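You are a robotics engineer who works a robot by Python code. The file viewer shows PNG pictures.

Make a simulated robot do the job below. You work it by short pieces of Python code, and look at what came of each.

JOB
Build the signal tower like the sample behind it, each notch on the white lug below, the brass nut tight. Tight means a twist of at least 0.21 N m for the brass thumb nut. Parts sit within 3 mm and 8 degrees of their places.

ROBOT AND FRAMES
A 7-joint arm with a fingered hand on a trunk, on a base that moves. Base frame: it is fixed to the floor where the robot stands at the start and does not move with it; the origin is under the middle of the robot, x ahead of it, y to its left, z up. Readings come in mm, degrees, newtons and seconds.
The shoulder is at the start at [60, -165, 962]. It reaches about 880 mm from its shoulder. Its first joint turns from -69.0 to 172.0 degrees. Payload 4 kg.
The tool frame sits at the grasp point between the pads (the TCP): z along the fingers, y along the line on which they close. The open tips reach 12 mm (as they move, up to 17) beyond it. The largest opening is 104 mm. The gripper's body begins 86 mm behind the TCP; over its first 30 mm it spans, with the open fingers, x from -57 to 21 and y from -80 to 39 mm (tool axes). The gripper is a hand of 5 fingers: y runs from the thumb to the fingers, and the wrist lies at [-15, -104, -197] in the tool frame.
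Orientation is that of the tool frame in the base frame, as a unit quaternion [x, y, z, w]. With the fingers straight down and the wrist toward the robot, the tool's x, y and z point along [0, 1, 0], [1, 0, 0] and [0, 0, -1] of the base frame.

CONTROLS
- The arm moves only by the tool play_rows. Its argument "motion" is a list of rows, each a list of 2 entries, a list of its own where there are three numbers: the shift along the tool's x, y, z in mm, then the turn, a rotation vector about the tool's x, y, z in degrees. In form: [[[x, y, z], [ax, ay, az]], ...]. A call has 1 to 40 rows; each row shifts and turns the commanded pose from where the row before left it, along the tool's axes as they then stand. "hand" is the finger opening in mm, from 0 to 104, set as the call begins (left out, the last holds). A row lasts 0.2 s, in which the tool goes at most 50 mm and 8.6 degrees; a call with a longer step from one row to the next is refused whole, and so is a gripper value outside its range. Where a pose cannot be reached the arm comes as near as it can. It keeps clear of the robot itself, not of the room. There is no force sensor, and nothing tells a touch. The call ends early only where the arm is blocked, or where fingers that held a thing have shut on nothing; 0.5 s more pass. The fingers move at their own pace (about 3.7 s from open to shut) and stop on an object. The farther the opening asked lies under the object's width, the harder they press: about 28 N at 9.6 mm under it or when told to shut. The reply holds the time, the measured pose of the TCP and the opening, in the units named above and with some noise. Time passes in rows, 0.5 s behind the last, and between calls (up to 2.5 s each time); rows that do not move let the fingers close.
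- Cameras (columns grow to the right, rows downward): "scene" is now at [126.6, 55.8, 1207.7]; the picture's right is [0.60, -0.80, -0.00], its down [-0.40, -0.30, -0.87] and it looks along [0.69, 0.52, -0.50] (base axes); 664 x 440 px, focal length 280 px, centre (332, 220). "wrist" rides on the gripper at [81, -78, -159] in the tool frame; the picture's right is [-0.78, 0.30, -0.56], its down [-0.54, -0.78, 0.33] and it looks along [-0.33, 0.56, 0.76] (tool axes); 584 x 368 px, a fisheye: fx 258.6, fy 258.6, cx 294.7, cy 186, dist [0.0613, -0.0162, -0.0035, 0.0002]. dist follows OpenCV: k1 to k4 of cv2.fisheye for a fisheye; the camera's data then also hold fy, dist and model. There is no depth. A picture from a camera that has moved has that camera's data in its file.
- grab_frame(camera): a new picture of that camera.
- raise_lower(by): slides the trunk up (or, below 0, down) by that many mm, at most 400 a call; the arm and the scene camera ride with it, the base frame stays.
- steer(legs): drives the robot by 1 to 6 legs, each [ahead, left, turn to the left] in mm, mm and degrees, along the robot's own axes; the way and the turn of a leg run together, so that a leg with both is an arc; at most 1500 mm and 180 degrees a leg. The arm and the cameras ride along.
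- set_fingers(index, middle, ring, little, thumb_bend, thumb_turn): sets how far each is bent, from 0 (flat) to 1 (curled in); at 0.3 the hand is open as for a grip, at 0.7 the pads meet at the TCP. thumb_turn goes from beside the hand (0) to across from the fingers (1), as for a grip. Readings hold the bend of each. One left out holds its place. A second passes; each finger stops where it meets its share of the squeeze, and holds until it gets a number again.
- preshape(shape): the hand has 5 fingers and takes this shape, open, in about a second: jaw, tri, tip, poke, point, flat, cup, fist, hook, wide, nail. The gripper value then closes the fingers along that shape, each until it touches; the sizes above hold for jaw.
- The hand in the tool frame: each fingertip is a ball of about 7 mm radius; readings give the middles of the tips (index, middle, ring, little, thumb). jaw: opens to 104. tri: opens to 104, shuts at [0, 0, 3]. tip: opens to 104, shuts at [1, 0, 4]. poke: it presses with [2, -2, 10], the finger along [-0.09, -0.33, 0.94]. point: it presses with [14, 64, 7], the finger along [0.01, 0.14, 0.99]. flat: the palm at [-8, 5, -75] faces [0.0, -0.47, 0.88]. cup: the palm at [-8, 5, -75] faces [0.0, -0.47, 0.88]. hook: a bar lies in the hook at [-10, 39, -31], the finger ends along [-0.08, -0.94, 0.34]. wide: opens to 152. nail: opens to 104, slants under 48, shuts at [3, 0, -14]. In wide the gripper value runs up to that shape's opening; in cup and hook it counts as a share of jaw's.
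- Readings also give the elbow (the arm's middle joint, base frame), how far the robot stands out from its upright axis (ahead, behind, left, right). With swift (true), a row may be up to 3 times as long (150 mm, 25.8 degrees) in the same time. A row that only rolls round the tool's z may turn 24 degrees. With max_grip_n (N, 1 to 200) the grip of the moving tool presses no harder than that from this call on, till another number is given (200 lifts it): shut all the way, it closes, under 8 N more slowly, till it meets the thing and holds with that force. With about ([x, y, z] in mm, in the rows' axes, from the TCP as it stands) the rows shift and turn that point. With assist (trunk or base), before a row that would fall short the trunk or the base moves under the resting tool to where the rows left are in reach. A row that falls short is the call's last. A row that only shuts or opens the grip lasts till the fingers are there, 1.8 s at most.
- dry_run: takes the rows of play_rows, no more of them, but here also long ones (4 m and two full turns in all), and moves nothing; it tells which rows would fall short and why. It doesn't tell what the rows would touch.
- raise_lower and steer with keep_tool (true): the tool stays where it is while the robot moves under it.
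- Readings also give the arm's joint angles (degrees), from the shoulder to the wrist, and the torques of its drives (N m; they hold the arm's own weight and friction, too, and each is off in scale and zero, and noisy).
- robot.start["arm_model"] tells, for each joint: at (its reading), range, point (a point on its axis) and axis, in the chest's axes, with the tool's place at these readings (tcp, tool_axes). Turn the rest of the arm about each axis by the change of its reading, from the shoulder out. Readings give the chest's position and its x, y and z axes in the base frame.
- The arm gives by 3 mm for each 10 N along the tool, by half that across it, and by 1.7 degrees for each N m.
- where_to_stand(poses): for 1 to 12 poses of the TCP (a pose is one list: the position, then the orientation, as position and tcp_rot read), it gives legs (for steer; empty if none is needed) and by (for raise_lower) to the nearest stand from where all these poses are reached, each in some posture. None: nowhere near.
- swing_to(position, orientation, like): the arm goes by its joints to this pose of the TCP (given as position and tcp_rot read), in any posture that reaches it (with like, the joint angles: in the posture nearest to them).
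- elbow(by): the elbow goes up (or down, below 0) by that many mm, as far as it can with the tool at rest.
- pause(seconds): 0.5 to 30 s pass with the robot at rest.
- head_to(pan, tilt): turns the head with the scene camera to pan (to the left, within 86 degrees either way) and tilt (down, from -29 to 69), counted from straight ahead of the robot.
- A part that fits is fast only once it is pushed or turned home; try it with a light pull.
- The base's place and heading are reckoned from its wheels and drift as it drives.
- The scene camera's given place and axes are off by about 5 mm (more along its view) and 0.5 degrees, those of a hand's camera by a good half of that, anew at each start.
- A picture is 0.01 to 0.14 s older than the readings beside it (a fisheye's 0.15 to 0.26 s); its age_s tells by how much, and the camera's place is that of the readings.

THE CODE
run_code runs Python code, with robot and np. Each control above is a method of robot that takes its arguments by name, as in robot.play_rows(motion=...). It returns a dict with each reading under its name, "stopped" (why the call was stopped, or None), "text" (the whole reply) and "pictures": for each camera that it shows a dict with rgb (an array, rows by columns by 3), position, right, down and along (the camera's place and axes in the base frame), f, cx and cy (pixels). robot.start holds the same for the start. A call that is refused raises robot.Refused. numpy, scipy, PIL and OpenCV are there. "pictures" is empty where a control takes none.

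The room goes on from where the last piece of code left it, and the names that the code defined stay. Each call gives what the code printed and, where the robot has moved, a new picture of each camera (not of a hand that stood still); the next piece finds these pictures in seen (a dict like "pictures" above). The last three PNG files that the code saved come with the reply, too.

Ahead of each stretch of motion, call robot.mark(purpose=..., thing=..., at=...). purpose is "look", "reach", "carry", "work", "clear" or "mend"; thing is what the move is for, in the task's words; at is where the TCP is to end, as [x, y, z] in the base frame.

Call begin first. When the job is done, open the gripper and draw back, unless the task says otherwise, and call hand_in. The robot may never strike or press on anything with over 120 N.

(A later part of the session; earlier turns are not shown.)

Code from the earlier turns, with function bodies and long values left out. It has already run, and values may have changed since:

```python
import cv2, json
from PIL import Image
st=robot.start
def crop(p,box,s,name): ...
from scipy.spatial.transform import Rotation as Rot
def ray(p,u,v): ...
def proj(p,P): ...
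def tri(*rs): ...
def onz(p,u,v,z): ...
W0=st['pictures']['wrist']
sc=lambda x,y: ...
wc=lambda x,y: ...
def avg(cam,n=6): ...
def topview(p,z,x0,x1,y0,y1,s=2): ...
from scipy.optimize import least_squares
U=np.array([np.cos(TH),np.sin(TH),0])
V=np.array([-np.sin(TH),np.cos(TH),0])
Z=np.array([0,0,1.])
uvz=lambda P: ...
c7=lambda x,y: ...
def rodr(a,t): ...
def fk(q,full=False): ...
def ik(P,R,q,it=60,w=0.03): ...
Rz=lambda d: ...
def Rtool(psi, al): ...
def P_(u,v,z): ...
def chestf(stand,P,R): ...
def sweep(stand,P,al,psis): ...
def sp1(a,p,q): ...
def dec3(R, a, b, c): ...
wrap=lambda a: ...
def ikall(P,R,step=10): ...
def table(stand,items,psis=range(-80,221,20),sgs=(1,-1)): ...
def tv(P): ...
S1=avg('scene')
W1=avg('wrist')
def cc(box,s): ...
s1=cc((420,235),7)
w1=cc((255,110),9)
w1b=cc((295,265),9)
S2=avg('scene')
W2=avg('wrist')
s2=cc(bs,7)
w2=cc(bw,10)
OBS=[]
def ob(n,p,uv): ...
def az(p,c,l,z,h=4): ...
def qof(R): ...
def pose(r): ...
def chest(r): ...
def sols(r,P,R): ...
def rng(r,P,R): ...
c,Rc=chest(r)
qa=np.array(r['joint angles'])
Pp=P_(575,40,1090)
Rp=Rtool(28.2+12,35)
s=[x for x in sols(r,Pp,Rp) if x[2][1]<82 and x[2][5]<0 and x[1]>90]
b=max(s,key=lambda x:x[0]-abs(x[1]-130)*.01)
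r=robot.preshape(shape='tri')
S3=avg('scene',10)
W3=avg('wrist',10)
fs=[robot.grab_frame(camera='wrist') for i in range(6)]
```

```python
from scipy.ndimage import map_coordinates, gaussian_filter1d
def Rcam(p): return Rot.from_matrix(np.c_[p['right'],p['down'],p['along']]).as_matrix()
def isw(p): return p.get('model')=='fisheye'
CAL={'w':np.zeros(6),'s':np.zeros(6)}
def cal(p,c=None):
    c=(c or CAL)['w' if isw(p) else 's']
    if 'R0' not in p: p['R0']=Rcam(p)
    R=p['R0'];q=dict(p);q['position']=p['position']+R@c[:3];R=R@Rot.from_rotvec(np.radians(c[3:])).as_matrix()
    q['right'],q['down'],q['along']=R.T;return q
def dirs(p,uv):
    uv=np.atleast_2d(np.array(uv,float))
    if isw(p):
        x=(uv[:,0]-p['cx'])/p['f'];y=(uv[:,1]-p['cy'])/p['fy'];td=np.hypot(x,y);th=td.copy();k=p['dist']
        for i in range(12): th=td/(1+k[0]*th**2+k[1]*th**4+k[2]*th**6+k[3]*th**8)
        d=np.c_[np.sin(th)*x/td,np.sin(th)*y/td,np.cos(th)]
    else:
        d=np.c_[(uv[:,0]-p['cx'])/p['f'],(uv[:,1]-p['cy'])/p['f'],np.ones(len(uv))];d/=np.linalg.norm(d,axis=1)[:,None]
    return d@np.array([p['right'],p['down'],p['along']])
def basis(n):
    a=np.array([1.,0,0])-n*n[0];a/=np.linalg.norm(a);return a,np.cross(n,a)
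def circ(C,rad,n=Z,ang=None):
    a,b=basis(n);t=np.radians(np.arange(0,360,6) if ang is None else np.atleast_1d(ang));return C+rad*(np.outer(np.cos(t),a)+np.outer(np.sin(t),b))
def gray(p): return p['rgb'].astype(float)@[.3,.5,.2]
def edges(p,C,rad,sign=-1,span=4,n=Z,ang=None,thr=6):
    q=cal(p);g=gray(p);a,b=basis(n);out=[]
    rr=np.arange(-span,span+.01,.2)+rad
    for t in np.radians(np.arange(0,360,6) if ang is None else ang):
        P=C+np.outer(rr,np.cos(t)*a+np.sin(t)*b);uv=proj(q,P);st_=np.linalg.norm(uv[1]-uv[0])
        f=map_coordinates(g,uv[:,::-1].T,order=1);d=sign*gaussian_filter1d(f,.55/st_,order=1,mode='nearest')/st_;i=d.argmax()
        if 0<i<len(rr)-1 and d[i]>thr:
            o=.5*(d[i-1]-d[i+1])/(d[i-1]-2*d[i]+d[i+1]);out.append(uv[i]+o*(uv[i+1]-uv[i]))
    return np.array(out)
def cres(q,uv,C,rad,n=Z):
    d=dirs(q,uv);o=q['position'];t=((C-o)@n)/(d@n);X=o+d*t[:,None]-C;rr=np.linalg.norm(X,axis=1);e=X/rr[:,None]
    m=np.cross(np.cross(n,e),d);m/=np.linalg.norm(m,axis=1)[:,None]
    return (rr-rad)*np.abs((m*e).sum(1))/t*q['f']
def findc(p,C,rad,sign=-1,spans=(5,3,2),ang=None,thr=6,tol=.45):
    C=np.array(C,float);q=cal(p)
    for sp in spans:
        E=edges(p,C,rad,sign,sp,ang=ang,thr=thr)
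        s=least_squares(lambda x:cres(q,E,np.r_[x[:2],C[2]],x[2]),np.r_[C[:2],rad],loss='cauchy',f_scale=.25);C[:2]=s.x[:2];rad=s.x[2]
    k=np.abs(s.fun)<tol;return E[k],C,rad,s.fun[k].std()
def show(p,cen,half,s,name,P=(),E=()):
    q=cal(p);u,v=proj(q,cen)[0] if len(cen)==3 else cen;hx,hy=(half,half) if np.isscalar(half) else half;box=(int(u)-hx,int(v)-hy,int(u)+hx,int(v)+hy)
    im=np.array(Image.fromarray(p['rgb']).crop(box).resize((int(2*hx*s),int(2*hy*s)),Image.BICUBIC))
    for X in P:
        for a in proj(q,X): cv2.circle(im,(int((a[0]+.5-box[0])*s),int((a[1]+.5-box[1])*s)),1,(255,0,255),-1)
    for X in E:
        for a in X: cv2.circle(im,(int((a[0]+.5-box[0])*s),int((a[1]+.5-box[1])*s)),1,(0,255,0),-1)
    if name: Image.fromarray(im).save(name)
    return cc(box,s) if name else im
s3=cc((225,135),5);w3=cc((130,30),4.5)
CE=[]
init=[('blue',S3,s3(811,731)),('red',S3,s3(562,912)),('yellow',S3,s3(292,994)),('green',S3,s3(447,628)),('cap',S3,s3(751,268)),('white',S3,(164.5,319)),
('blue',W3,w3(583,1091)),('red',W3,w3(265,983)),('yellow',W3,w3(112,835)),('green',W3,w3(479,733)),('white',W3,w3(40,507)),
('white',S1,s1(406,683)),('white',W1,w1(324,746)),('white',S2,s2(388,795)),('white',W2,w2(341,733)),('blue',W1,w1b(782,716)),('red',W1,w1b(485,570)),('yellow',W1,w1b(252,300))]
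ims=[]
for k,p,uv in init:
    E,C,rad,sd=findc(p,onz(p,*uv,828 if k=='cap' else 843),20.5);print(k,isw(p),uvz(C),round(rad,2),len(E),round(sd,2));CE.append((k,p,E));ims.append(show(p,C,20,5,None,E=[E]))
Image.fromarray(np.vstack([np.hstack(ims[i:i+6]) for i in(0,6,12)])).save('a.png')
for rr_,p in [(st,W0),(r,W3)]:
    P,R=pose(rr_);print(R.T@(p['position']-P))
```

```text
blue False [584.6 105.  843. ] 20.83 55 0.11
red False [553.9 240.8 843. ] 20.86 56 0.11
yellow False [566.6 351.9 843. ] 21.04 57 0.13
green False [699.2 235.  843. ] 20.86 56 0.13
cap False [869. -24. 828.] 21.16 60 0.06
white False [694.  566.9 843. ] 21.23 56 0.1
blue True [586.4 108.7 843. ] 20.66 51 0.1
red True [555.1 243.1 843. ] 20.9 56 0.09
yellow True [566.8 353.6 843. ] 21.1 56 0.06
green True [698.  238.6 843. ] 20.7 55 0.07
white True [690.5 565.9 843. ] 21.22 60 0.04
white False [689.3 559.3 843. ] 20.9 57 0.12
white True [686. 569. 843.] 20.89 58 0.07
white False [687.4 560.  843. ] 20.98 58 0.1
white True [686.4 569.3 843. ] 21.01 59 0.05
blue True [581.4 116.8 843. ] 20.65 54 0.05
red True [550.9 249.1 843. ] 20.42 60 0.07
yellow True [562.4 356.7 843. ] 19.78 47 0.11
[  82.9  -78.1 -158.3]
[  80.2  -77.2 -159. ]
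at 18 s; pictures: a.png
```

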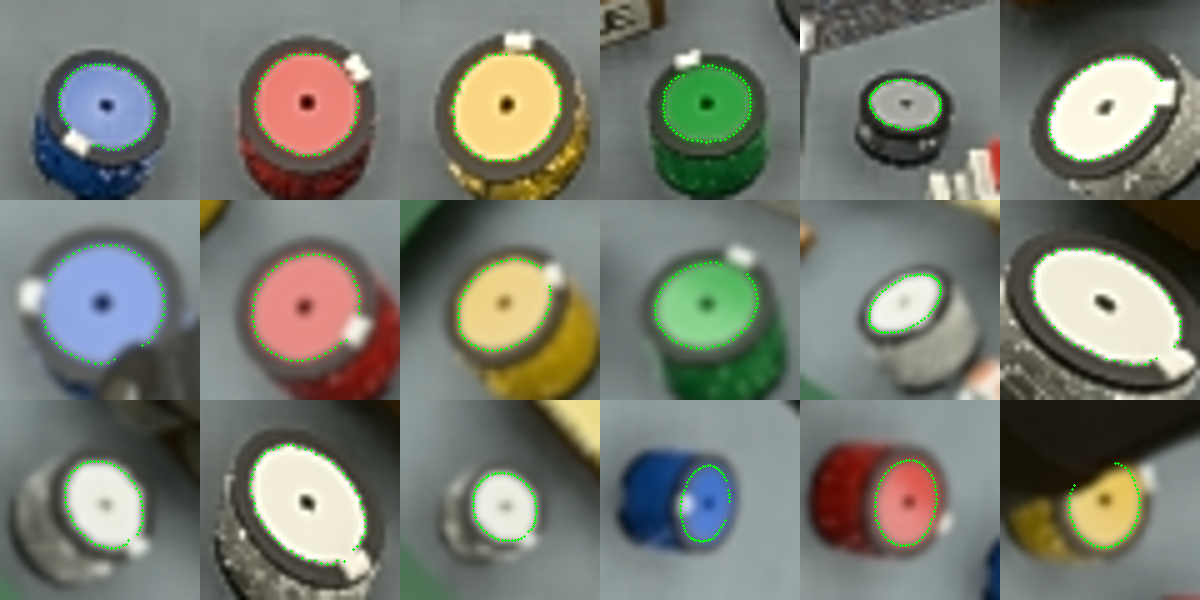

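```python
CE=CE[:-1]
OBS=[o for o in OBS if o[0]!='white']
def BA(verbose=True):
    global CAL,PTS,RIN
    names=sorted({c[0] for c in CE}|{o[0] for o in OBS});mods=['blue','red','yellow','green','white']
    pics=[]
    for _,p,_ in CE+OBS:
        if not any(p is q for q in pics): pics.append(p)
    x0=[]
    for n in names:
        if n in PTS: x0+=list(PTS[n])
        elif n in {c[0] for c in CE}:
            _,p,E=[c for c in CE if c[0]==n][0];x0+=list(onz(p,*E.mean(0),828 if n=='cap' else 843))
        else: x0+=list(tri(*[ray(p,*uv) for k,p,uv in OBS if k==n])[0])
    N=len(x0);x0=np.r_[CAL['w'],CAL['s'],20.9,843,0,0,x0,np.zeros(3*len(pics))]
    def f(x,det=False):
        c={'w':x[:6],'s':x[6:12]};P=dict(zip(names,x[16:16+N].reshape(-1,3)));D=x[16+N:].reshape(-1,3)
        qs={}
        for p,d in zip(pics,D): q=cal(p,c);q['position']=q['position']+d;qs[id(p)]=q
        o=[x[:3]/3,x[3:6]/.3,x[6:9]/np.array([5,5,8]),x[9:12]/.5,x[14:16]/.15,D.ravel()/.25,[(P[m][2]-x[13])/.05 for m in mods]];dd=[]
        for k,p,E in CE:
            e=cres(qs[id(p)],E,P[k],x[12])-x[14+isw(p)];o.append(e/.35);dd.append((k,isw(p),round(np.sqrt((e**2).mean()),2)))
        for k,p,uv in OBS:
            e=proj(qs[id(p)],P[k])[0]-uv;o.append(e/(.6 if 'corner' in k else .3));dd.append((k,isw(p),round(np.linalg.norm(e),2)))
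        return (dd,D) if det else np.concatenate(o)
    s=least_squares(f,x0,loss='soft_l1',f_scale=2);x=s.x
    CAL={'w':x[:6],'s':x[6:12]};PTS.update(zip(names,x[16:16+N].reshape(-1,3)));RIN=x[12]
    sd=np.sqrt(np.diag(np.linalg.inv(s.jac.T@s.jac)))
    with np.printoptions(precision=2):
        print(CAL,x[12:16]);print('sd',sd[:16])
        dd,D=f(x,True);print('max view shift',np.abs(D).max(1))
        if verbose:
            for n in names: print(n,PTS[n],uvz(PTS[n]),[float(d[2]) for d in dd if d[0]==n])
PTS={};BA()
CMD=[Pp.copy(),Rp.copy()]
from scipy.spatial.transform import Slerp
def rows_of(path,start=None):
    P,R=start or CMD;rows=[]
    for P2,R2 in path:
        rows.append([(R.T@(P2-P)).round(3).tolist(),np.degrees(Rot.from_matrix(R.T@R2).as_rotvec()).round(4).tolist()]);P,R=P2,R2
    return rows
def line(P2,R2,start=None,v=35,w=7.5,n=None):
    P,R=start or CMD;rv=Rot.from_matrix(R.T@R2).as_rotvec()
    n=n or int(max(1,np.ceil(np.linalg.norm(P2-P)/v),np.ceil(np.degrees(np.linalg.norm(rv))/w)))
    return [(P+(P2-P)*t,R@Rot.from_rotvec(rv*t).as_matrix()) for t in np.arange(1,n+1)/n]
def RT(psi,al=35): return Rtool(psi+28.2,al)
B=PTS['blue'].copy();TW=P_(748,110,0)
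path=[(B+Z*60,RT(5)),(B-Z*18,RT(5)),(B+Z*150+U*30,RT(30)),(TW+Z*1080,RT(60)),(TW+Z*885,RT(75)),(TW+Z*1000-V*80,RT(75)),(PTS['yellow']+Z*150,RT(160)),(PTS['yellow']-Z*18,RT(165))]
print(robot.dry_run(motion=rows_of(path))['text'])
```

```text
{'w': array([ 1.15,  2.41, -0.11,  0.15,  0.2 , -0.2 ]), 's': array([-1.79,  2.41,  8.29, -0.04, -0.1 , -0.52])} [ 20.63 839.24   0.07   0.14]
sd [1.18 1.22 1.27 0.06 0.06 0.06 1.08 1.39 1.15 0.09 0.09 0.07 0.13 0.92
 0.06 0.05]
max view shift [0.06 0.1  0.08 0.05 0.05 0.08]
bcorner [336.36 963.75 866.66] [751.86 690.41 866.66] [0.13, 0.26, 0.25, 0.9]
bcorner2 [ 424.75 1012.56  871.11] [852.82 691.65 871.11] [0.2, 0.54, 0.29, 0.34]
blue [467.53 371.29 839.22] [587.49 106.29 839.22] [0.13, 0.12, 0.07]
cap [773.44 394.92 827.33] [868.26 -17.45 827.33] [0.06]
green [504.77 539.42 839.25] [699.76 236.86 839.25] [0.15, 0.1]
nut [378.27 967.87 815.47] [790.74 674.24 815.47] [0.04, 0.18, 0.11, 0.07]
red [375.94 475.1  839.24] [555.83 241.06 839.24] [0.12, 0.1, 0.14]
white [342.13 824.83 839.23] [691.29 565.25 839.23] [0.12, 0.08, 0.13, 0.1, 0.11, 0.06]
ycorner [349.88 924.42 867.23] [745.18 649.36 867.23] [1.0, 2.19, 0.37, 0.6]
ycorner2 [443.48 978.57 868.5 ] [853.27 652.84 868.5 ] [0.84, 0.31, 0.51, 0.3]
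yellow [333.8  578.01 839.25] [567.32 351.67 839.25] [0.14, 0.11]
yhole [366.98 920.07 870.51] [758.2  637.44 870.51] [0.1, 0.12, 0.1, 0.17]
yhole2 [436.71 961.49 869.38] [839.22 641.   869.38] [0.03, 0.06, 0.06, 0.07]
every row is in reach
fingertips at the last pose, as now bent (base frame): [[279.0, 557.0, 823.0], [275.0, 570.0, 813.0], [329.0, 629.0, 850.0], [328.0, 640.0, 846.0], [391.0, 590.0, 820.0]]
at 18 s; pictures: scene, wrist
```

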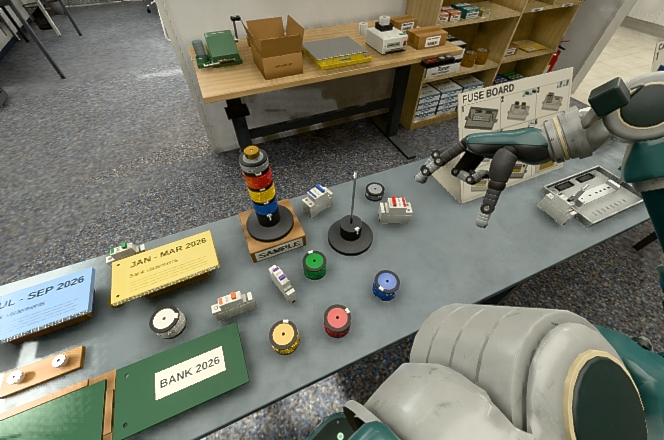

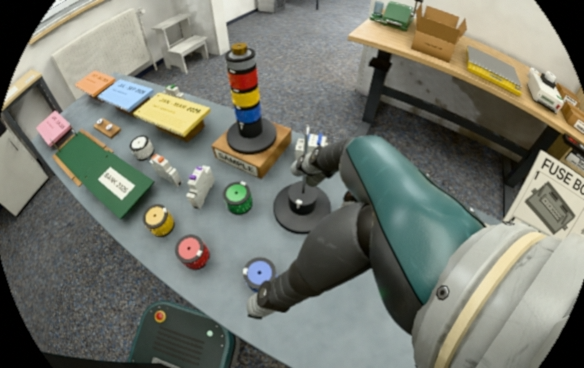

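```python
LOG=[]
def play(path,**kw):
    global r,CMD
    r=robot.play_rows(motion=rows_of(path),**kw)
    CMD=[path[-1][0].copy(),path[-1][1].copy()]
    P,R=pose(r)
    print('t',r['time'],'stopped',r['stopped'],'pos',P,'err',P-CMD[0],'rot err',np.degrees(Rot.from_matrix(R@CMD[1].T).as_rotvec()),'w',r['width'],'q',r['joint angles'],'chest z',r['chest position'][2])
    if r['stopped'] or not r['text'].startswith('time'): print(r['text'])
    return r
def flow(way,v=45,w=8,start=None,blend=2):
    # smooth path through way points (corners rounded), eased ends
    P,R=start or CMD;pts=[(P,R)]+list(way)
    T=np.r_[0,np.cumsum([max(np.linalg.norm(b[0]-a[0])/v,np.degrees(Rot.from_matrix(a[1].T@b[1]).magnitude())/w,1e-3) for a,b in zip(pts,pts[1:])])]
    n=int(np.ceil(T[-1]+blend));sl=Slerp(T,Rot.from_matrix([p[1] for p in pts]));Ps=np.array([p[0] for p in pts]);out=[]
    for t in np.arange(1,n+1)/n*(T[-1]+blend):
        ts=np.clip(np.linspace(t-blend,t,21),0,T[-1])
        out.append((np.array([np.interp(ts,T,Ps[:,i]).mean() for i in range(3)]),sl(ts).mean().as_matrix()))
    return out
def look(n=8):
    S=avg('scene',n);W=avg('wrist',n);W['r']=r;W['cmd']=(CMD[0].copy(),CMD[1].copy());LOG.append(W)
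    with np.printoptions(precision=2):
        P,R=pose(r);print('cam in reading frame',R.T@(W['position']-P),' in cmd frame',CMD[1].T@(W['position']-CMD[0]))
    return S,W
def xh(R): a=R[:,0]-Z*R[2,0];return a/np.linalg.norm(a)
Rg=RT(5);G=B-Z*11-4.4*xh(Rg)
robot.mark(purpose='reach',thing='blue lamp module',at=G.tolist())
play(flow([(G+Z*65,Rg)]),hand=80)
print(r['fingertips'])
S4,W4=look()
crop(W4,(0,0,584,368),2,'a.png')
```

```text
t 20.4 stopped None pos [471.4 366.7 894.6] err [ 1.5 -0.9  1.4] rot err [ 0.1 -0.   0. ] w 82.1 q [-43.8, 19.6, 59.2, 128.3, 86.0, -75.0, 0.0] chest z 1197.0
[[9.0, 47.2, 3.7], [-10.0, 46.9, 4.3], [-25.1, -7.8, -55.5], [-36.6, -8.1, -62.0], [0.0, -48.1, 2.4]]
cam in reading frame [  81.94  -78.26 -157.43]  in cmd frame [  81.05  -77.79 -159.54]
at 20 s; pictures: scene, wrist, a.png
```

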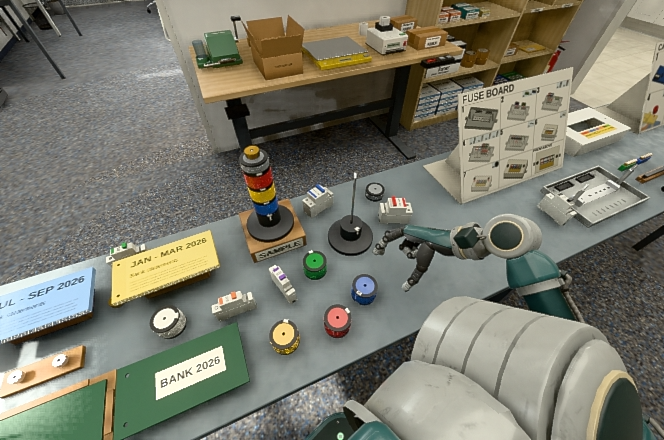

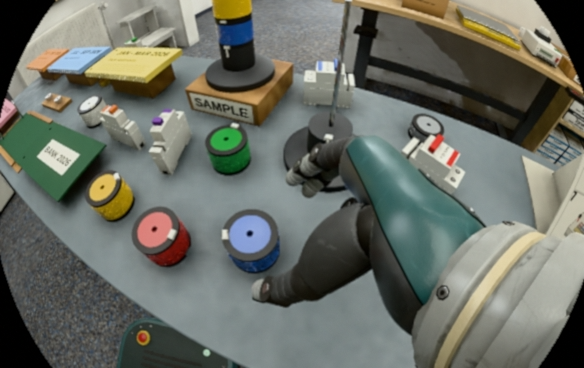

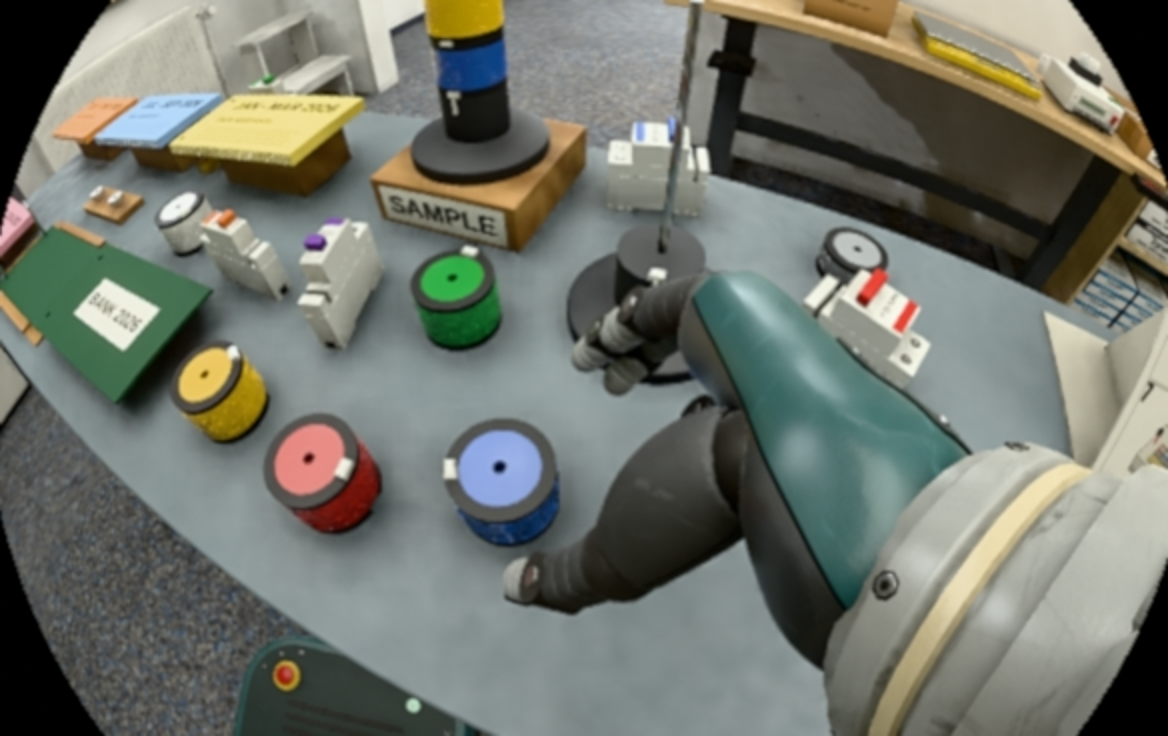

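```python
ims=[]
def addc(k,p,C=None,keep=True,**kw):
    E,C2,rad,sd=findc(p,PTS[k] if C is None else C,RIN,**kw);print(k,isw(p),uvz(C2),round(rad,2),len(E),round(sd,2), (C2-PTS[k]) if k in PTS else '')
    if keep: CE.append((k,p,E))
    ims.append(show(p,C2,40,2.5,None,E=[E]));return C2
PTS['blue2']=addc('blue2',W4,onz(cal(W4),249.5,233,839.2));addc('blue2',S4)
for k in('red','yellow','green','white'): addc(k,W4);addc(k,S4)
addc('cap',W4,onz(cal(W4),427,124,827));addc('cap',S4)
Image.fromarray(np.vstack([np.hstack(ims[i:i+6]) for i in(0,6)])).save('a.png')
BA()
fb=show(W4,(335,75),(40,75),7,'b.png')
fc=show(W4,(210,238),(85,45),7,'c.png')
```

```text
blue2 True [595.1 146.8 839.2] 20.65 56 0.1 
blue2 False [597.5 156.8 839.2] 20.65 56 0.13 [-2.6  9.9  0. ]
red True [556.1 243.3 839.2] 20.74 55 0.1 [-0.8  2.1  0. ]
red False [555.6 241.2 839.2] 20.62 56 0.14 [-0.2  0.   0. ]
yellow True [568.3 354.  839.2] 21.0 55 0.07 [-0.2  2.5  0. ]
yellow False [567.3 351.7 839.2] 20.88 58 0.12 [-0.1  0.   0. ]
green True [700.2 238.5 839.2] 20.93 56 0.11 [-0.3  1.6  0. ]
green False [699.9 236.8 839.2] 20.71 56 0.13 [0.2 0.  0. ]
white True [693.  567.  839.2] 21.08 60 0.05 [0.6 2.3 0. ]
white False [691.2 565.2 839.2] 21.01 56 0.11 [-0.1 -0.1  0. ]
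cap True [866.2 -18.7 827. ] 20.55 60 0.07 [-1.2 -2.1 -0.3]
cap False [868.  -17.4 827.3] 20.84 60 0.07 [-0.2 -0.1  0. ]
{'w': array([ 1.65,  5.25,  1.66,  0.18,  0.15, -0.12]), 's': array([-3.37,  0.8 , 10.14, -0.39,  0.21, -0.41])} [ 20.97 838.04  -0.07  -0.02]
sd [0.99 1.02 1.09 0.04 0.05 0.06 1.01 1.38 1.01 0.08 0.08 0.07 0.08 0.86
 0.03 0.03]
max view shift [0.26 0.54 0.7  0.2  0.41 0.23 0.4  0.19]
bcorner [337.37 961.94 864.75] [751.89 688.33 864.75] [0.12, 0.24, 0.29, 0.94]
bcorner2 [ 426.58 1011.05  868.27] [853.72 689.46 868.27] [0.17, 0.57, 0.31, 0.4]
blue [466.3  370.22 838.01] [585.9  105.93 838.01] [0.18, 0.19, 0.1]
blue2 [457.25 415.74 823.11] [599.44 150.32 823.11] [0.94, 0.69]
cap [773.57 391.52 822.31] [866.76 -20.5  822.31] [0.09, 0.15, 0.1]
green [503.53 537.63 838.06] [697.82 235.87 838.06] [0.17, 0.15, 0.17, 0.18]
nut [379.85 966.32 812.69] [791.39 672.12 812.69] [0.08, 0.13, 0.1, 0.13]
red [375.09 474.11 838.06] [554.61 240.58 838.06] [0.13, 0.14, 0.16, 0.35, 0.25]
white [342.49 822.93 838.03] [690.71 563.41 838.03] [0.13, 0.14, 0.14, 0.12, 0.12, 0.09, 0.15, 0.12]
ycorner [350.67 922.54 865.53] [745.   647.33 865.53] [1.02, 2.23, 0.42, 0.6]
ycorner2 [445.1  976.85 865.89] [853.88 650.57 865.89] [0.85, 0.34, 0.45, 0.36]
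yellow [333.53 577.   838.03] [566.61 350.9  838.03] [0.13, 0.14, 0.2, 0.17]
yhole [367.73 918.11 868.86] [757.94 635.36 868.86] [0.13, 0.15, 0.15, 0.13]
yhole2 [438.17 959.72 866.92] [839.67 638.75 866.92] [0.05, 0.07, 0.04, 0.03]
at 20 s; pictures: a.png, b.png, c.png
```

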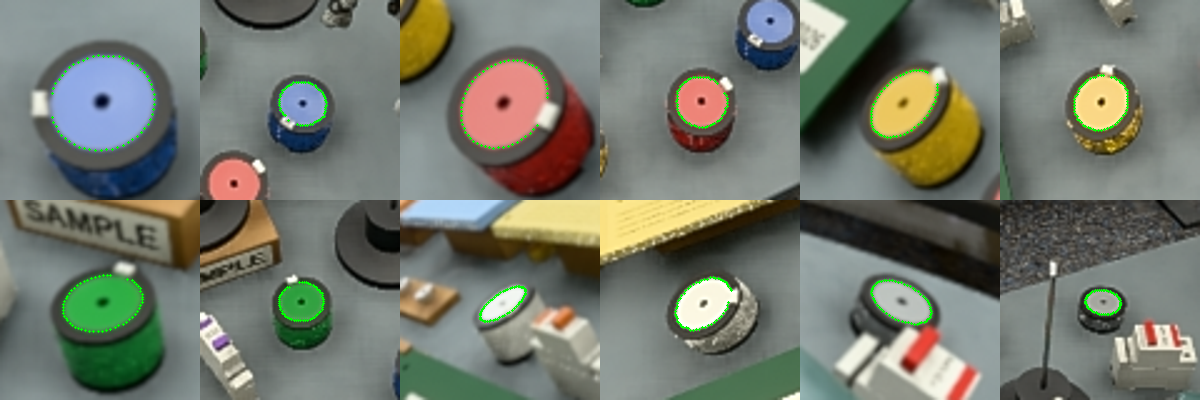

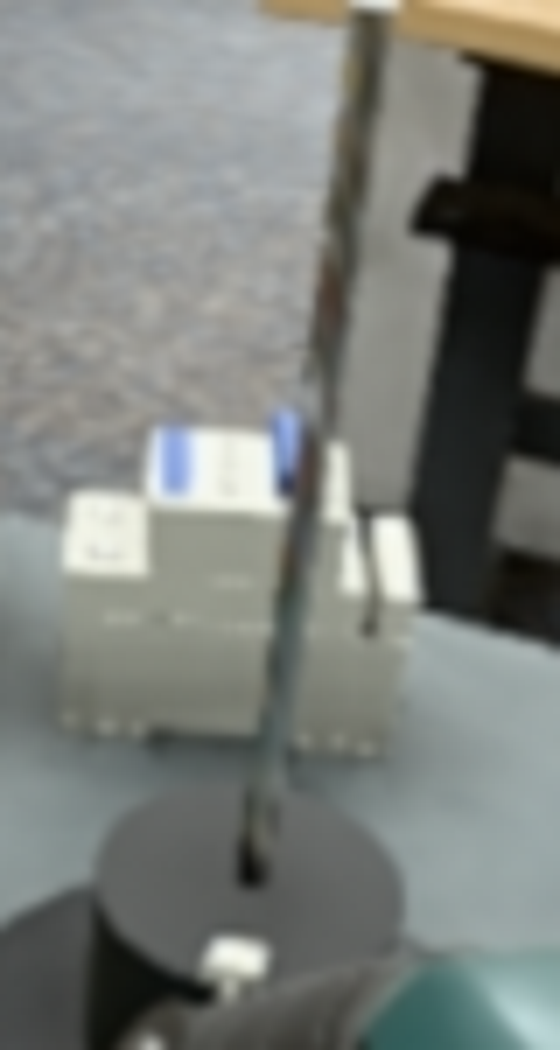

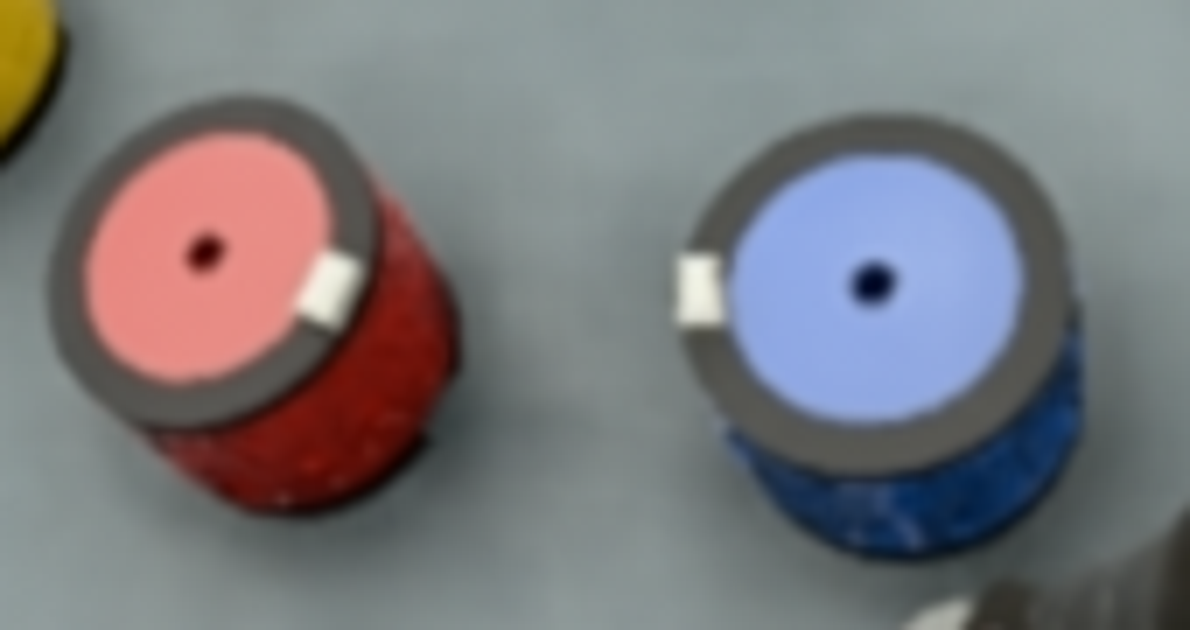

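```python
print(S4['age_s'],W4['age_s'])
CE=[c for c in CE if c[1] is not W4 and c[1] is not S4];Bo=PTS.pop('blue2');BA(False)
S4,W4=look();ims=[]
print(S4['age_s'],W4['age_s'],W4['rd']['taken'])
for p in(W4,S4):
    addc('blue2',p,P_(597,155,839.2),keep=False,spans=(10,5,3,2));addc('red',p,keep=False)
Image.fromarray(np.hstack(ims)).save('a.png')
```

```text
0.027 0.162
{'w': array([ 1.15,  2.41, -0.11,  0.15,  0.2 , -0.2 ]), 's': array([-1.79,  2.41,  8.29, -0.04, -0.1 , -0.52])} [ 20.63 839.24   0.07   0.14]
sd [1.18 1.22 1.27 0.06 0.06 0.06 1.08 1.39 1.15 0.09 0.09 0.07 0.13 0.92
 0.06 0.05]
max view shift [0.06 0.1  0.08 0.05 0.05 0.08]
cam in reading frame [  81.94  -78.26 -157.43]  in cmd frame [  81.05  -77.79 -159.54]
0.027 0.162 
blue2 True [595.1 146.8 839.2] 20.65 56 0.1 
red True [556.1 243.3 839.2] 20.74 55 0.1 [-0.8  2.1  0. ]
blue2 False [597.5 156.9 839.2] 20.65 55 0.12 
red False [555.6 241.2 839.2] 20.62 56 0.14 [-0.2  0.   0. ]
at 20 s; pictures: a.png
```

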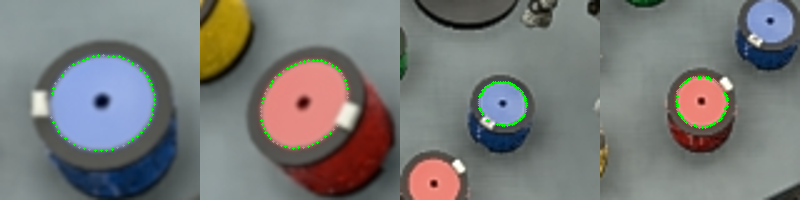

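```python
r=robot.pause(seconds=0.7);print(r['time'],r['position'],r['tcp_rot'],r['fingertips'],r['width'])
S4,W4=look();ims=[]
for p in(W4,S4):
    addc('blue2',p,P_(598,160,839.2),keep=False,spans=(10,5,3,2));addc('red',p,keep=False)
Image.fromarray(np.hstack(ims)).save('a.png')
```

```text
21.1 [471.4, 366.5, 894.8] [0.454, 0.838, 0.144, -0.264] [[9.0, 47.2, 3.7], [-10.0, 46.9, 4.3], [-25.1, -7.8, -55.5], [-36.6, -8.1, -62.0], [0.0, -48.1, 2.4]] 82.1
cam in reading frame [  81.85  -78.09 -157.59]  in cmd frame [  81.34  -77.82 -159.71]
blue2 True [597.6 159.3 839.2] 20.64 56 0.12 
red True [555.6 243.4 839.2] 20.69 56 0.11 [-1.3  2.   0. ]
blue2 False [597.7 156.9 839.2] 20.62 55 0.11 
red False [555.7 241.2 839.2] 20.64 56 0.13 [-0.1  0.   0. ]
at 21 s; pictures: scene, wrist, a.png
```

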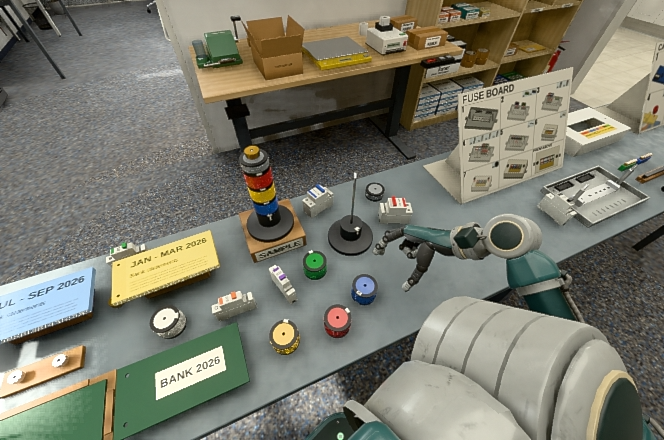

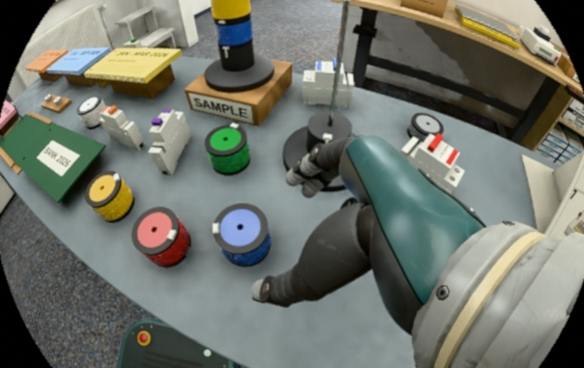

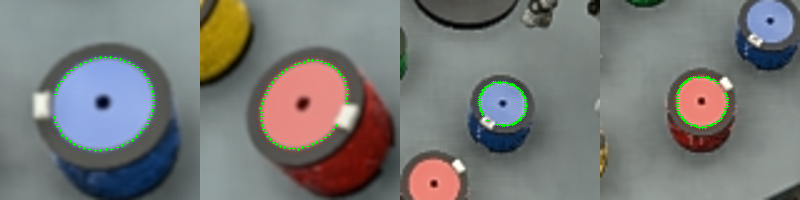

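```python
ims=[]
PTS['blue2']=addc('blue2',W4,P_(598,159,839.2));addc('blue2',S4)
for k in('red','yellow','green','white'): addc(k,W4);addc(k,S4)
addc('cap',W4,onz(cal(W4),427,124,827));addc('cap',S4)
BA()
show(S4,(352,212),(35,48),10,'a.png');show(W3,(303,180),(40,60),9,'b.png');show(W4,(325,150),(50,50),9,'c.png')
```

```text
blue2 True [597.6 159.3 839.2] 20.64 56 0.12 
blue2 False [597.7 156.9 839.2] 20.62 55 0.11 [ 1.2 -2.1  0. ]
red True [555.6 243.4 839.2] 20.69 56 0.11 [-1.3  2.   0. ]
red False [555.7 241.2 839.2] 20.64 56 0.13 [-0.1  0.   0. ]
yellow True [567.2 353.8 839.2] 20.83 55 0.09 [-1.1  1.8  0. ]
yellow False [567.4 351.7 839.2] 20.88 58 0.13 [0.  0.1 0. ]
green True [699.8 239.4 839.2] 20.82 56 0.1 [-1.1  2.2  0. ]
green False [699.9 236.8 839.2] 20.71 56 0.12 [ 0.1 -0.   0. ]
white True [690.7 565.7 839.2] 21.12 60 0.05 [-0.8  0.1  0. ]
white False [691.3 565.3 839.2] 20.99 56 0.11 [-0.  0.  0.]
cap True [868.4 -17.5 827. ] 20.76 60 0.08 [ 0.2  0.  -0.3]
cap False [868.1 -17.4 827.3] 20.83 60 0.07 [-0.1 -0.   0. ]
{'w': array([ 4.61,  1.07, -1.29,  0.11,  0.04, -0.18]), 's': array([-2.41,  1.43,  6.31,  0.07, -0.04, -0.58])} [ 20.5  840.72   0.14   0.2 ]
sd [1.01 0.99 1.12 0.04 0.05 0.07 0.97 1.27 0.99 0.06 0.08 0.07 0.07 0.92
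 0.03 0.03]
max view shift [0.07 0.63 0.09 0.24 0.02 0.29 0.84 0.03]
bcorner [336.9  963.9  868.95] [752.4  690.28 868.95] [0.12, 0.26, 0.28, 0.94]
bcorner2 [ 425.29 1012.62  873.58] [853.32 691.46 873.58] [0.15, 0.45, 0.22, 0.39]
blue [468.92 370.95 840.69] [588.55 105.33 840.69] [0.12, 0.12, 0.13]
blue2 [453.93 420.6  840.54] [598.81 156.17 840.54] [0.13, 0.13]
cap [780.18 394.   825.14] [873.76 -21.44 825.14] [0.07, 0.09, 0.07]
green [506.14 539.45 840.75] [700.98 236.24 840.75] [0.15, 0.1, 0.1, 0.14]
nut [378.91 968.13 817.61] [791.42 674.17 817.61] [0.05, 0.24, 0.18, 0.11]
red [377.01 474.96 840.72] [556.7  240.43 840.72] [0.12, 0.12, 0.16, 0.11, 0.15]
white [342.97 825.11 840.71] [692.17 565.1  840.71] [0.11, 0.08, 0.14, 0.11, 0.11, 0.06, 0.09, 0.12]
ycorner [350.45 924.57 869.39] [745.76 649.22 869.39] [0.99, 2.17, 0.4, 0.62]
ycorner2 [444.03 978.64 870.9 ] [853.78 652.65 870.9 ] [0.92, 0.38, 0.45, 0.39]
yellow [334.71 578.1  840.73] [568.17 351.31 840.73] [0.14, 0.11, 0.08, 0.13]
yhole [367.63 920.25 872.63] [758.85 637.29 872.63] [0.1, 0.11, 0.11, 0.12]
yhole2 [437.35 961.62 871.66] [839.85 640.81 871.66] [0.1, 0.16, 0.09, 0.08]
at 21 s; pictures: a.png, b.png, c.png
```

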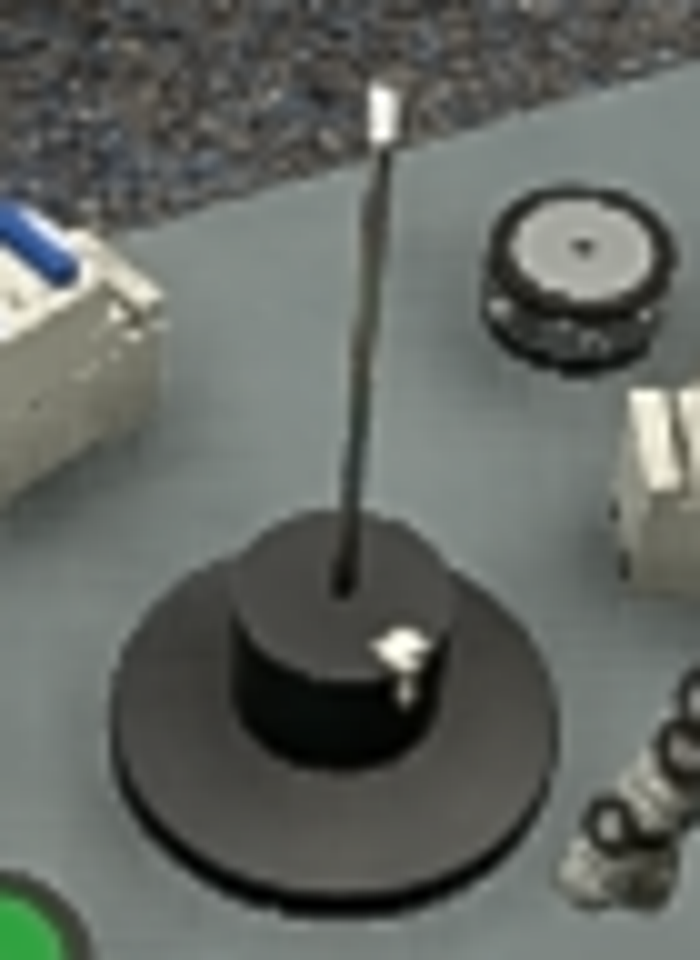

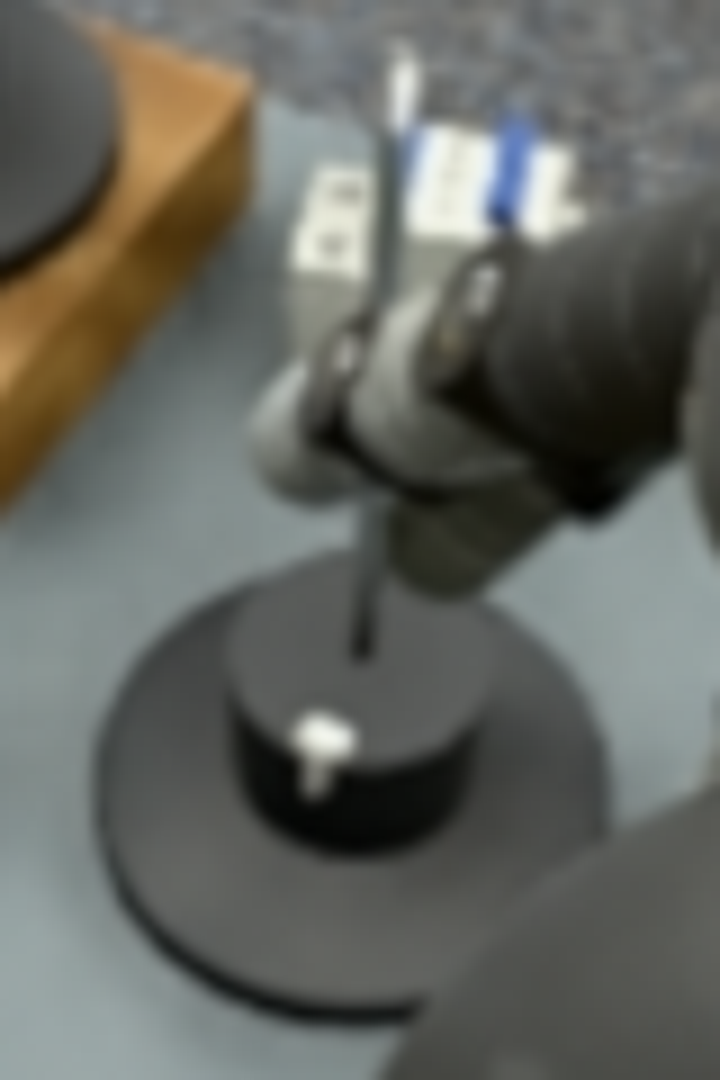

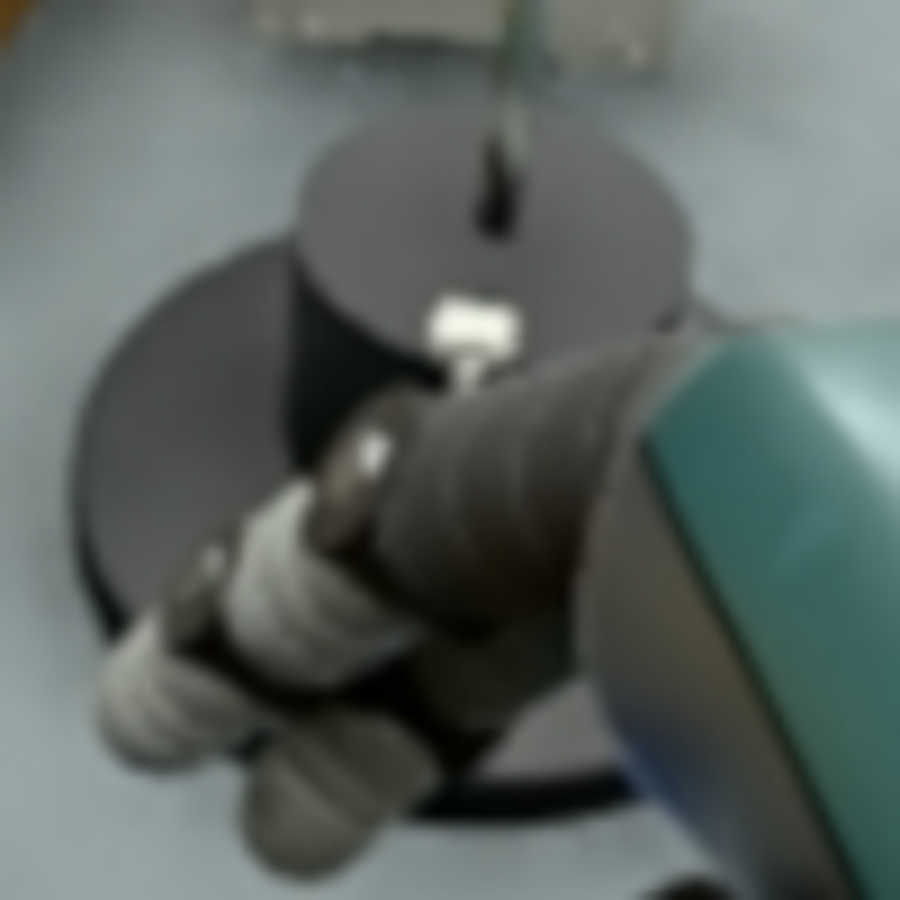

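```python
fa=cc((317,164),10);fb=cc((263,120),9);fc=cc((275,100),9)
ob('rodfoot',S4,fa(343,588));ob('rodfoot',W3,fb(361,651));ob('rodfoot',W4,fc(496,226))
ob('blug',S4,fa(402,647));ob('blug',W3,fb(326,735));ob('blug',W4,fc(474,327))
ob('thr_corner',S4,fa(382,141));ob('thr_corner',W3,fb(399,127));ob('thr_corner',W4,(348,1))
ob('tip_corner',S4,fa(385,86));ob('tip_corner',W3,fb(405,52))
CAL={k:np.r_[v[:6],0,0,0,0] for k,v in CAL.items()}
def cal(p,c=None):
    own=c is None
    c=(c or CAL)['w' if isw(p) else 's']
    if 'R0' not in p: p['R0']=Rcam(p)
    R=p['R0'];q=dict(p);q['position']=p['position']+R@c[:3]+(p.get('D',0) if own else 0);R=R@Rot.from_rotvec(np.radians(c[3:6])).as_matrix()
    q['right'],q['down'],q['along']=R.T
    q['f']=p['f']*(1+c[6]/100);q['cx']=p['cx']+c[7];q['cy']=p['cy']+c[8]
    if isw(p): q['fy']=q['f'];q['dist']=p['dist']+np.array([c[9]/100,0,0,0])
    return q
def BA(verbose=True,sv=.25,si=1):
    global CAL,PTS,RIN,EB
    names=sorted({c[0] for c in CE}|{o[0] for o in OBS});mods=[n for n in names if n.rstrip('23') in('blue','red','yellow','green','white')]
    pics=[]
    for _,p,_ in CE+OBS:
        if not any(p is q for q in pics): pics.append(p)
    x0=[]
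    for n in names: x0+=list(PTS[n] if n in PTS else tri(*[ray(cal(p),*uv) for k,p,uv in OBS if k==n])[0])
    N=len(x0);x0=np.r_[CAL['w'],CAL['s'],20.6,840,0,0,x0,np.zeros(3*len(pics))]
    pw=np.array([3,3,4,.3,.3,.3,.5*si,si,si,.5*si]);ps=np.array([5,5,8,.5,.5,.5,.5*si,si,si,.01])
    def f(x,det=False):
        c={'w':x[:10],'s':x[10:20]};P=dict(zip(names,x[24:24+N].reshape(-1,3)));D=x[24+N:].reshape(-1,3)
        qs={}
        for p,d in zip(pics,D): q=cal(p,c);q['position']=q['position']+d;qs[id(p)]=q
        o=[x[:10]/pw,x[10:20]/ps,x[22:24]/.15,D.ravel()/np.repeat([sv if isw(p) else .2 for p in pics],3),[(P[m][2]-x[21])/.05 for m in mods]];dd=[]
        for k,p,E in CE:
            e=cres(qs[id(p)],E[::2],P[k],x[20])-x[22+isw(p)];o.append(e/.25);dd.append((k,isw(p),round(np.sqrt((e**2).mean()),2)))
        for k,p,uv in OBS:
            e=proj(qs[id(p)],P[k])[0]-uv;o.append(e/(.8 if 'corner' in k else .3));dd.append((k,isw(p),round(np.linalg.norm(e),2)))
        return (dd,D) if det else np.concatenate(o)
    s=least_squares(f,x0,loss='soft_l1',f_scale=3);x=s.x
    CAL={'w':x[:10],'s':x[10:20]};PTS.update(zip(names,x[24:24+N].reshape(-1,3)));RIN=x[20];EB=x[22:24]
    sd=np.sqrt(np.diag(np.linalg.inv(s.jac.T@s.jac)))
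    with np.printoptions(precision=2,linewidth=200):
        print('cost',s.cost,CAL,x[20:24]);print('sd',sd[:24])
        dd,D=f(x,True)
        for p,d in zip(pics,D): p['D']=d
        print('wrist view shifts',[d for p,d in zip(pics,D) if isw(p)])
        if verbose:
            for n in names: print(n,PTS[n],uvz(PTS[n]),[float(d[2]) for d in dd if d[0]==n])
BA(False,1,.01);BA(False,1,1);BA()
```

```text
cost 98.28420549384323 {'w': array([ 4.08,  1.82, -0.89,  0.1 ,  0.06, -0.12, -0.  , -0.  ,  0.  , -0.  ]), 's': array([-2.4 ,  1.91,  6.79,  0.03,  0.01, -0.53, -0.  ,  0.  , -0.  ,  0.  ])} [ 20.48 840.32   0.14   0.2 ]
sd [1.3  1.37 1.66 0.05 0.08 0.09 0.   0.01 0.01 0.   0.97 1.57 1.39 0.07 0.11 0.09 0.   0.01 0.01 0.01 0.08 1.55 0.03 0.03]
wrist view shifts [array([-0.7 ,  0.68, -0.36]), array([-0.15,  0.18,  0.25]), array([0.58, 0.  , 0.14]), array([ 0.24, -1.15,  0.08])]
cost 91.78212055092786 {'w': array([ 3.2 ,  2.25, -0.92, -0.03,  0.06, -0.11,  0.03, -0.39,  0.72, -0.3 ]), 's': array([-1.89,  1.27,  8.14,  0.11, -0.03, -0.49, -0.34, -0.11, -0.66,  0.  ])} [ 20.42 840.79   0.16   0.22]
sd [1.36 1.52 1.9  0.13 0.15 0.1  0.23 0.67 0.54 0.2  1.15 1.67 2.2  0.12 0.14 0.09 0.32 0.54 0.68 0.01 0.08 1.62 0.03 0.03]
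wrist view shifts [array([-0.86,  0.58, -0.16]), array([0.07, 0.2 , 0.06]), array([ 0.37, -0.06, -0.01]), array([ 0.41, -1.17,  0.15])]
cost 103.20751978090291 {'w': array([ 3.81,  0.75, -0.67, -0.02,  0.08, -0.23, -0.02,  0.02,  0.77, -0.31]), 's': array([-2.19,  0.29,  7.51,  0.16, -0.14, -0.6 , -0.32, -0.12, -0.83,  0.  ])} [ 20.43 841.17   0.16   0.22]
sd [0.99 1.08 1.22 0.11 0.14 0.07 0.17 0.65 0.53 0.15 1.07 1.29 1.97 0.12 0.11 0.07 0.31 0.52 0.67 0.01 0.07 0.95 0.03 0.03]
wrist view shifts [array([-0.55,  0.6 ,  0.04]), array([-0.15,  0.02,  0.03]), array([ 0.16, -0.  ,  0.07]), array([ 0.4 , -0.68, -0.13])]
bcorner [336.52 964.41 869.14] [752.31 690.92 869.14] [0.15, 0.26, 0.28, 0.91]
bcorner2 [ 424.99 1013.2   873.72] [853.33 692.11 873.72] [0.13, 0.41, 0.26, 0.42]
blue [468.97 371.53 841.16] [588.87 105.82 841.16] [0.1, 0.1, 0.08]
blue2 [453.89 421.18 841.17] [599.04 156.7  841.17] [0.15, 0.13]
blug [594.34 445.28 862.14] [734.21 111.57 862.14] [0.2, 0.34, 0.28]
cap [779.23 394.84 826.31] [873.32 -20.25 826.31] [0.06, 0.09, 0.06]
green [506.04 539.98 841.18] [701.15 236.76 841.18] [0.13, 0.09, 0.09, 0.12]
nut [378.61 968.68 817.76] [791.42 674.79 817.76] [0.08, 0.21, 0.12, 0.12]
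red [377.11 475.48 841.16] [557.04 240.84 841.16] [0.11, 0.11, 0.14, 0.13, 0.15]
rodfoot [613.58 460.37 859.23] [758.3  115.78 859.23] [0.25, 0.07, 0.16]
thr_corner [ 614.09  459.11 1010.19] [ 758.15  114.42 1010.19] [0.65, 0.2, 0.39]
tip_corner [ 614.98  460.61 1024.13] [ 759.64  115.33 1024.13] [0.39, 0.27]
white [342.65 825.82 841.17] [692.22 565.88 841.17] [0.1, 0.07, 0.14, 0.1, 0.11, 0.05, 0.06, 0.12]
ycorner [349.84 924.87 869.77] [745.37 649.78 869.77] [1.11, 2.11, 0.47, 0.71]
ycorner2 [443.88 979.3  870.99] [853.96 653.31 870.99] [0.91, 0.44, 0.47, 0.41]
yellow [334.72 578.54 841.18] [568.38 351.7  841.18] [0.15, 0.11, 0.08, 0.13]
yhole [367.3  920.83 872.9 ] [758.84 637.96 872.9 ] [0.13, 0.15, 0.15, 0.12]
yhole2 [437.07 962.27 871.82] [839.92 641.51 871.82] [0.14, 0.19, 0.03, 0.06]
at 21 s; pictures: none, as the robot has not moved
```

```python
MP=np.array([81,-78,-159.])
MR=Rot.from_matrix([pose(st)[1].T@Rcam(W0),Rp.T@Rcam(W3),W4['cmd'][1].T@Rcam(W4),pose(r)[1].T@Rcam(W4)]);print(np.degrees((MR*MR.mean().inv()).as_rotvec()).round(2).tolist());MR=MR.mean().as_matrix()
def toolp(W): R=Rcam(W)@MR.T;return W['position']+W.get('D',0)-R@MP,R
def balls(p,Ps,rad=7):
    o=cal(p)['position'];return [circ(X,rad,(X-o)/np.linalg.norm(X-o),np.arange(0,360,12)) for X in Ps]
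P,R=toolp(W4);tips=P+np.array(r['fingertips'])@R.T
show(W4,P,(60,80),7,'a.png',P=balls(W4,tips));show(S4,P,(50,40),10,'b.png',P=balls(S4,tips))
def unroll(p,C,n=Z,half=36,s=10):
    a,b=basis(n);g=np.arange(half,-half,-1/s);X,Y=np.meshgrid(g,g,indexing='ij')
    uv=proj(cal(p),C+np.outer(X.ravel(),a)+np.outer(Y.ravel(),b)).astype(np.float32)
    return cv2.remap(p['rgb'],uv[:,0].reshape(X.shape),uv[:,1].reshape(X.shape),cv2.INTER_CUBIC)
def lugaz(p,C,a0,n=Z,h=3,w=25):
    ang=np.arange(a0-w,a0+w,.5);m=p['rgb'].min(2).astype(float)
    f=np.mean([map_coordinates(m,proj(cal(p),circ(C+n*h,rad,n,ang))[:,::-1].T,order=1) for rad in(24,25,26)],0)
    k=f>(f.max()+np.percentile(f,20))/2;return round(ang[k].mean(),1),k.sum()*.5
for k,a0,ps in[('blue2',146,(W4,S4)),('red',-55,(W3,W4,S4)),('yellow',-2,(W3,W4,S4)),('rodfoot',216,(W3,W4,S4))]:
    print(k,[lugaz(p,PTS[k],a0) for p in ps])
```

```text
[[-0.08, -0.05, 0.03], [0.04, 0.11, -0.16], [-0.05, -0.02, 0.09], [0.09, -0.04, 0.04]]
blue2 [(np.float64(148.2), np.float64(24.0)), (np.float64(148.5), np.float64(26.5))]
red [(np.float64(-54.2), np.float64(24.0)), (np.float64(-53.0), np.float64(23.5)), (np.float64(-50.8), np.float64(24.0))]
yellow [(np.float64(0.0), np.float64(25.5)), (np.float64(0.0), np.float64(27.5)), (np.float64(1.0), np.float64(22.5))]
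rodfoot [(np.float64(219.8), np.float64(25.0)), (np.float64(217.2), np.float64(24.0)), (np.float64(219.0), np.float64(25.5))]
at 21 s; pictures: a.png, b.png
```

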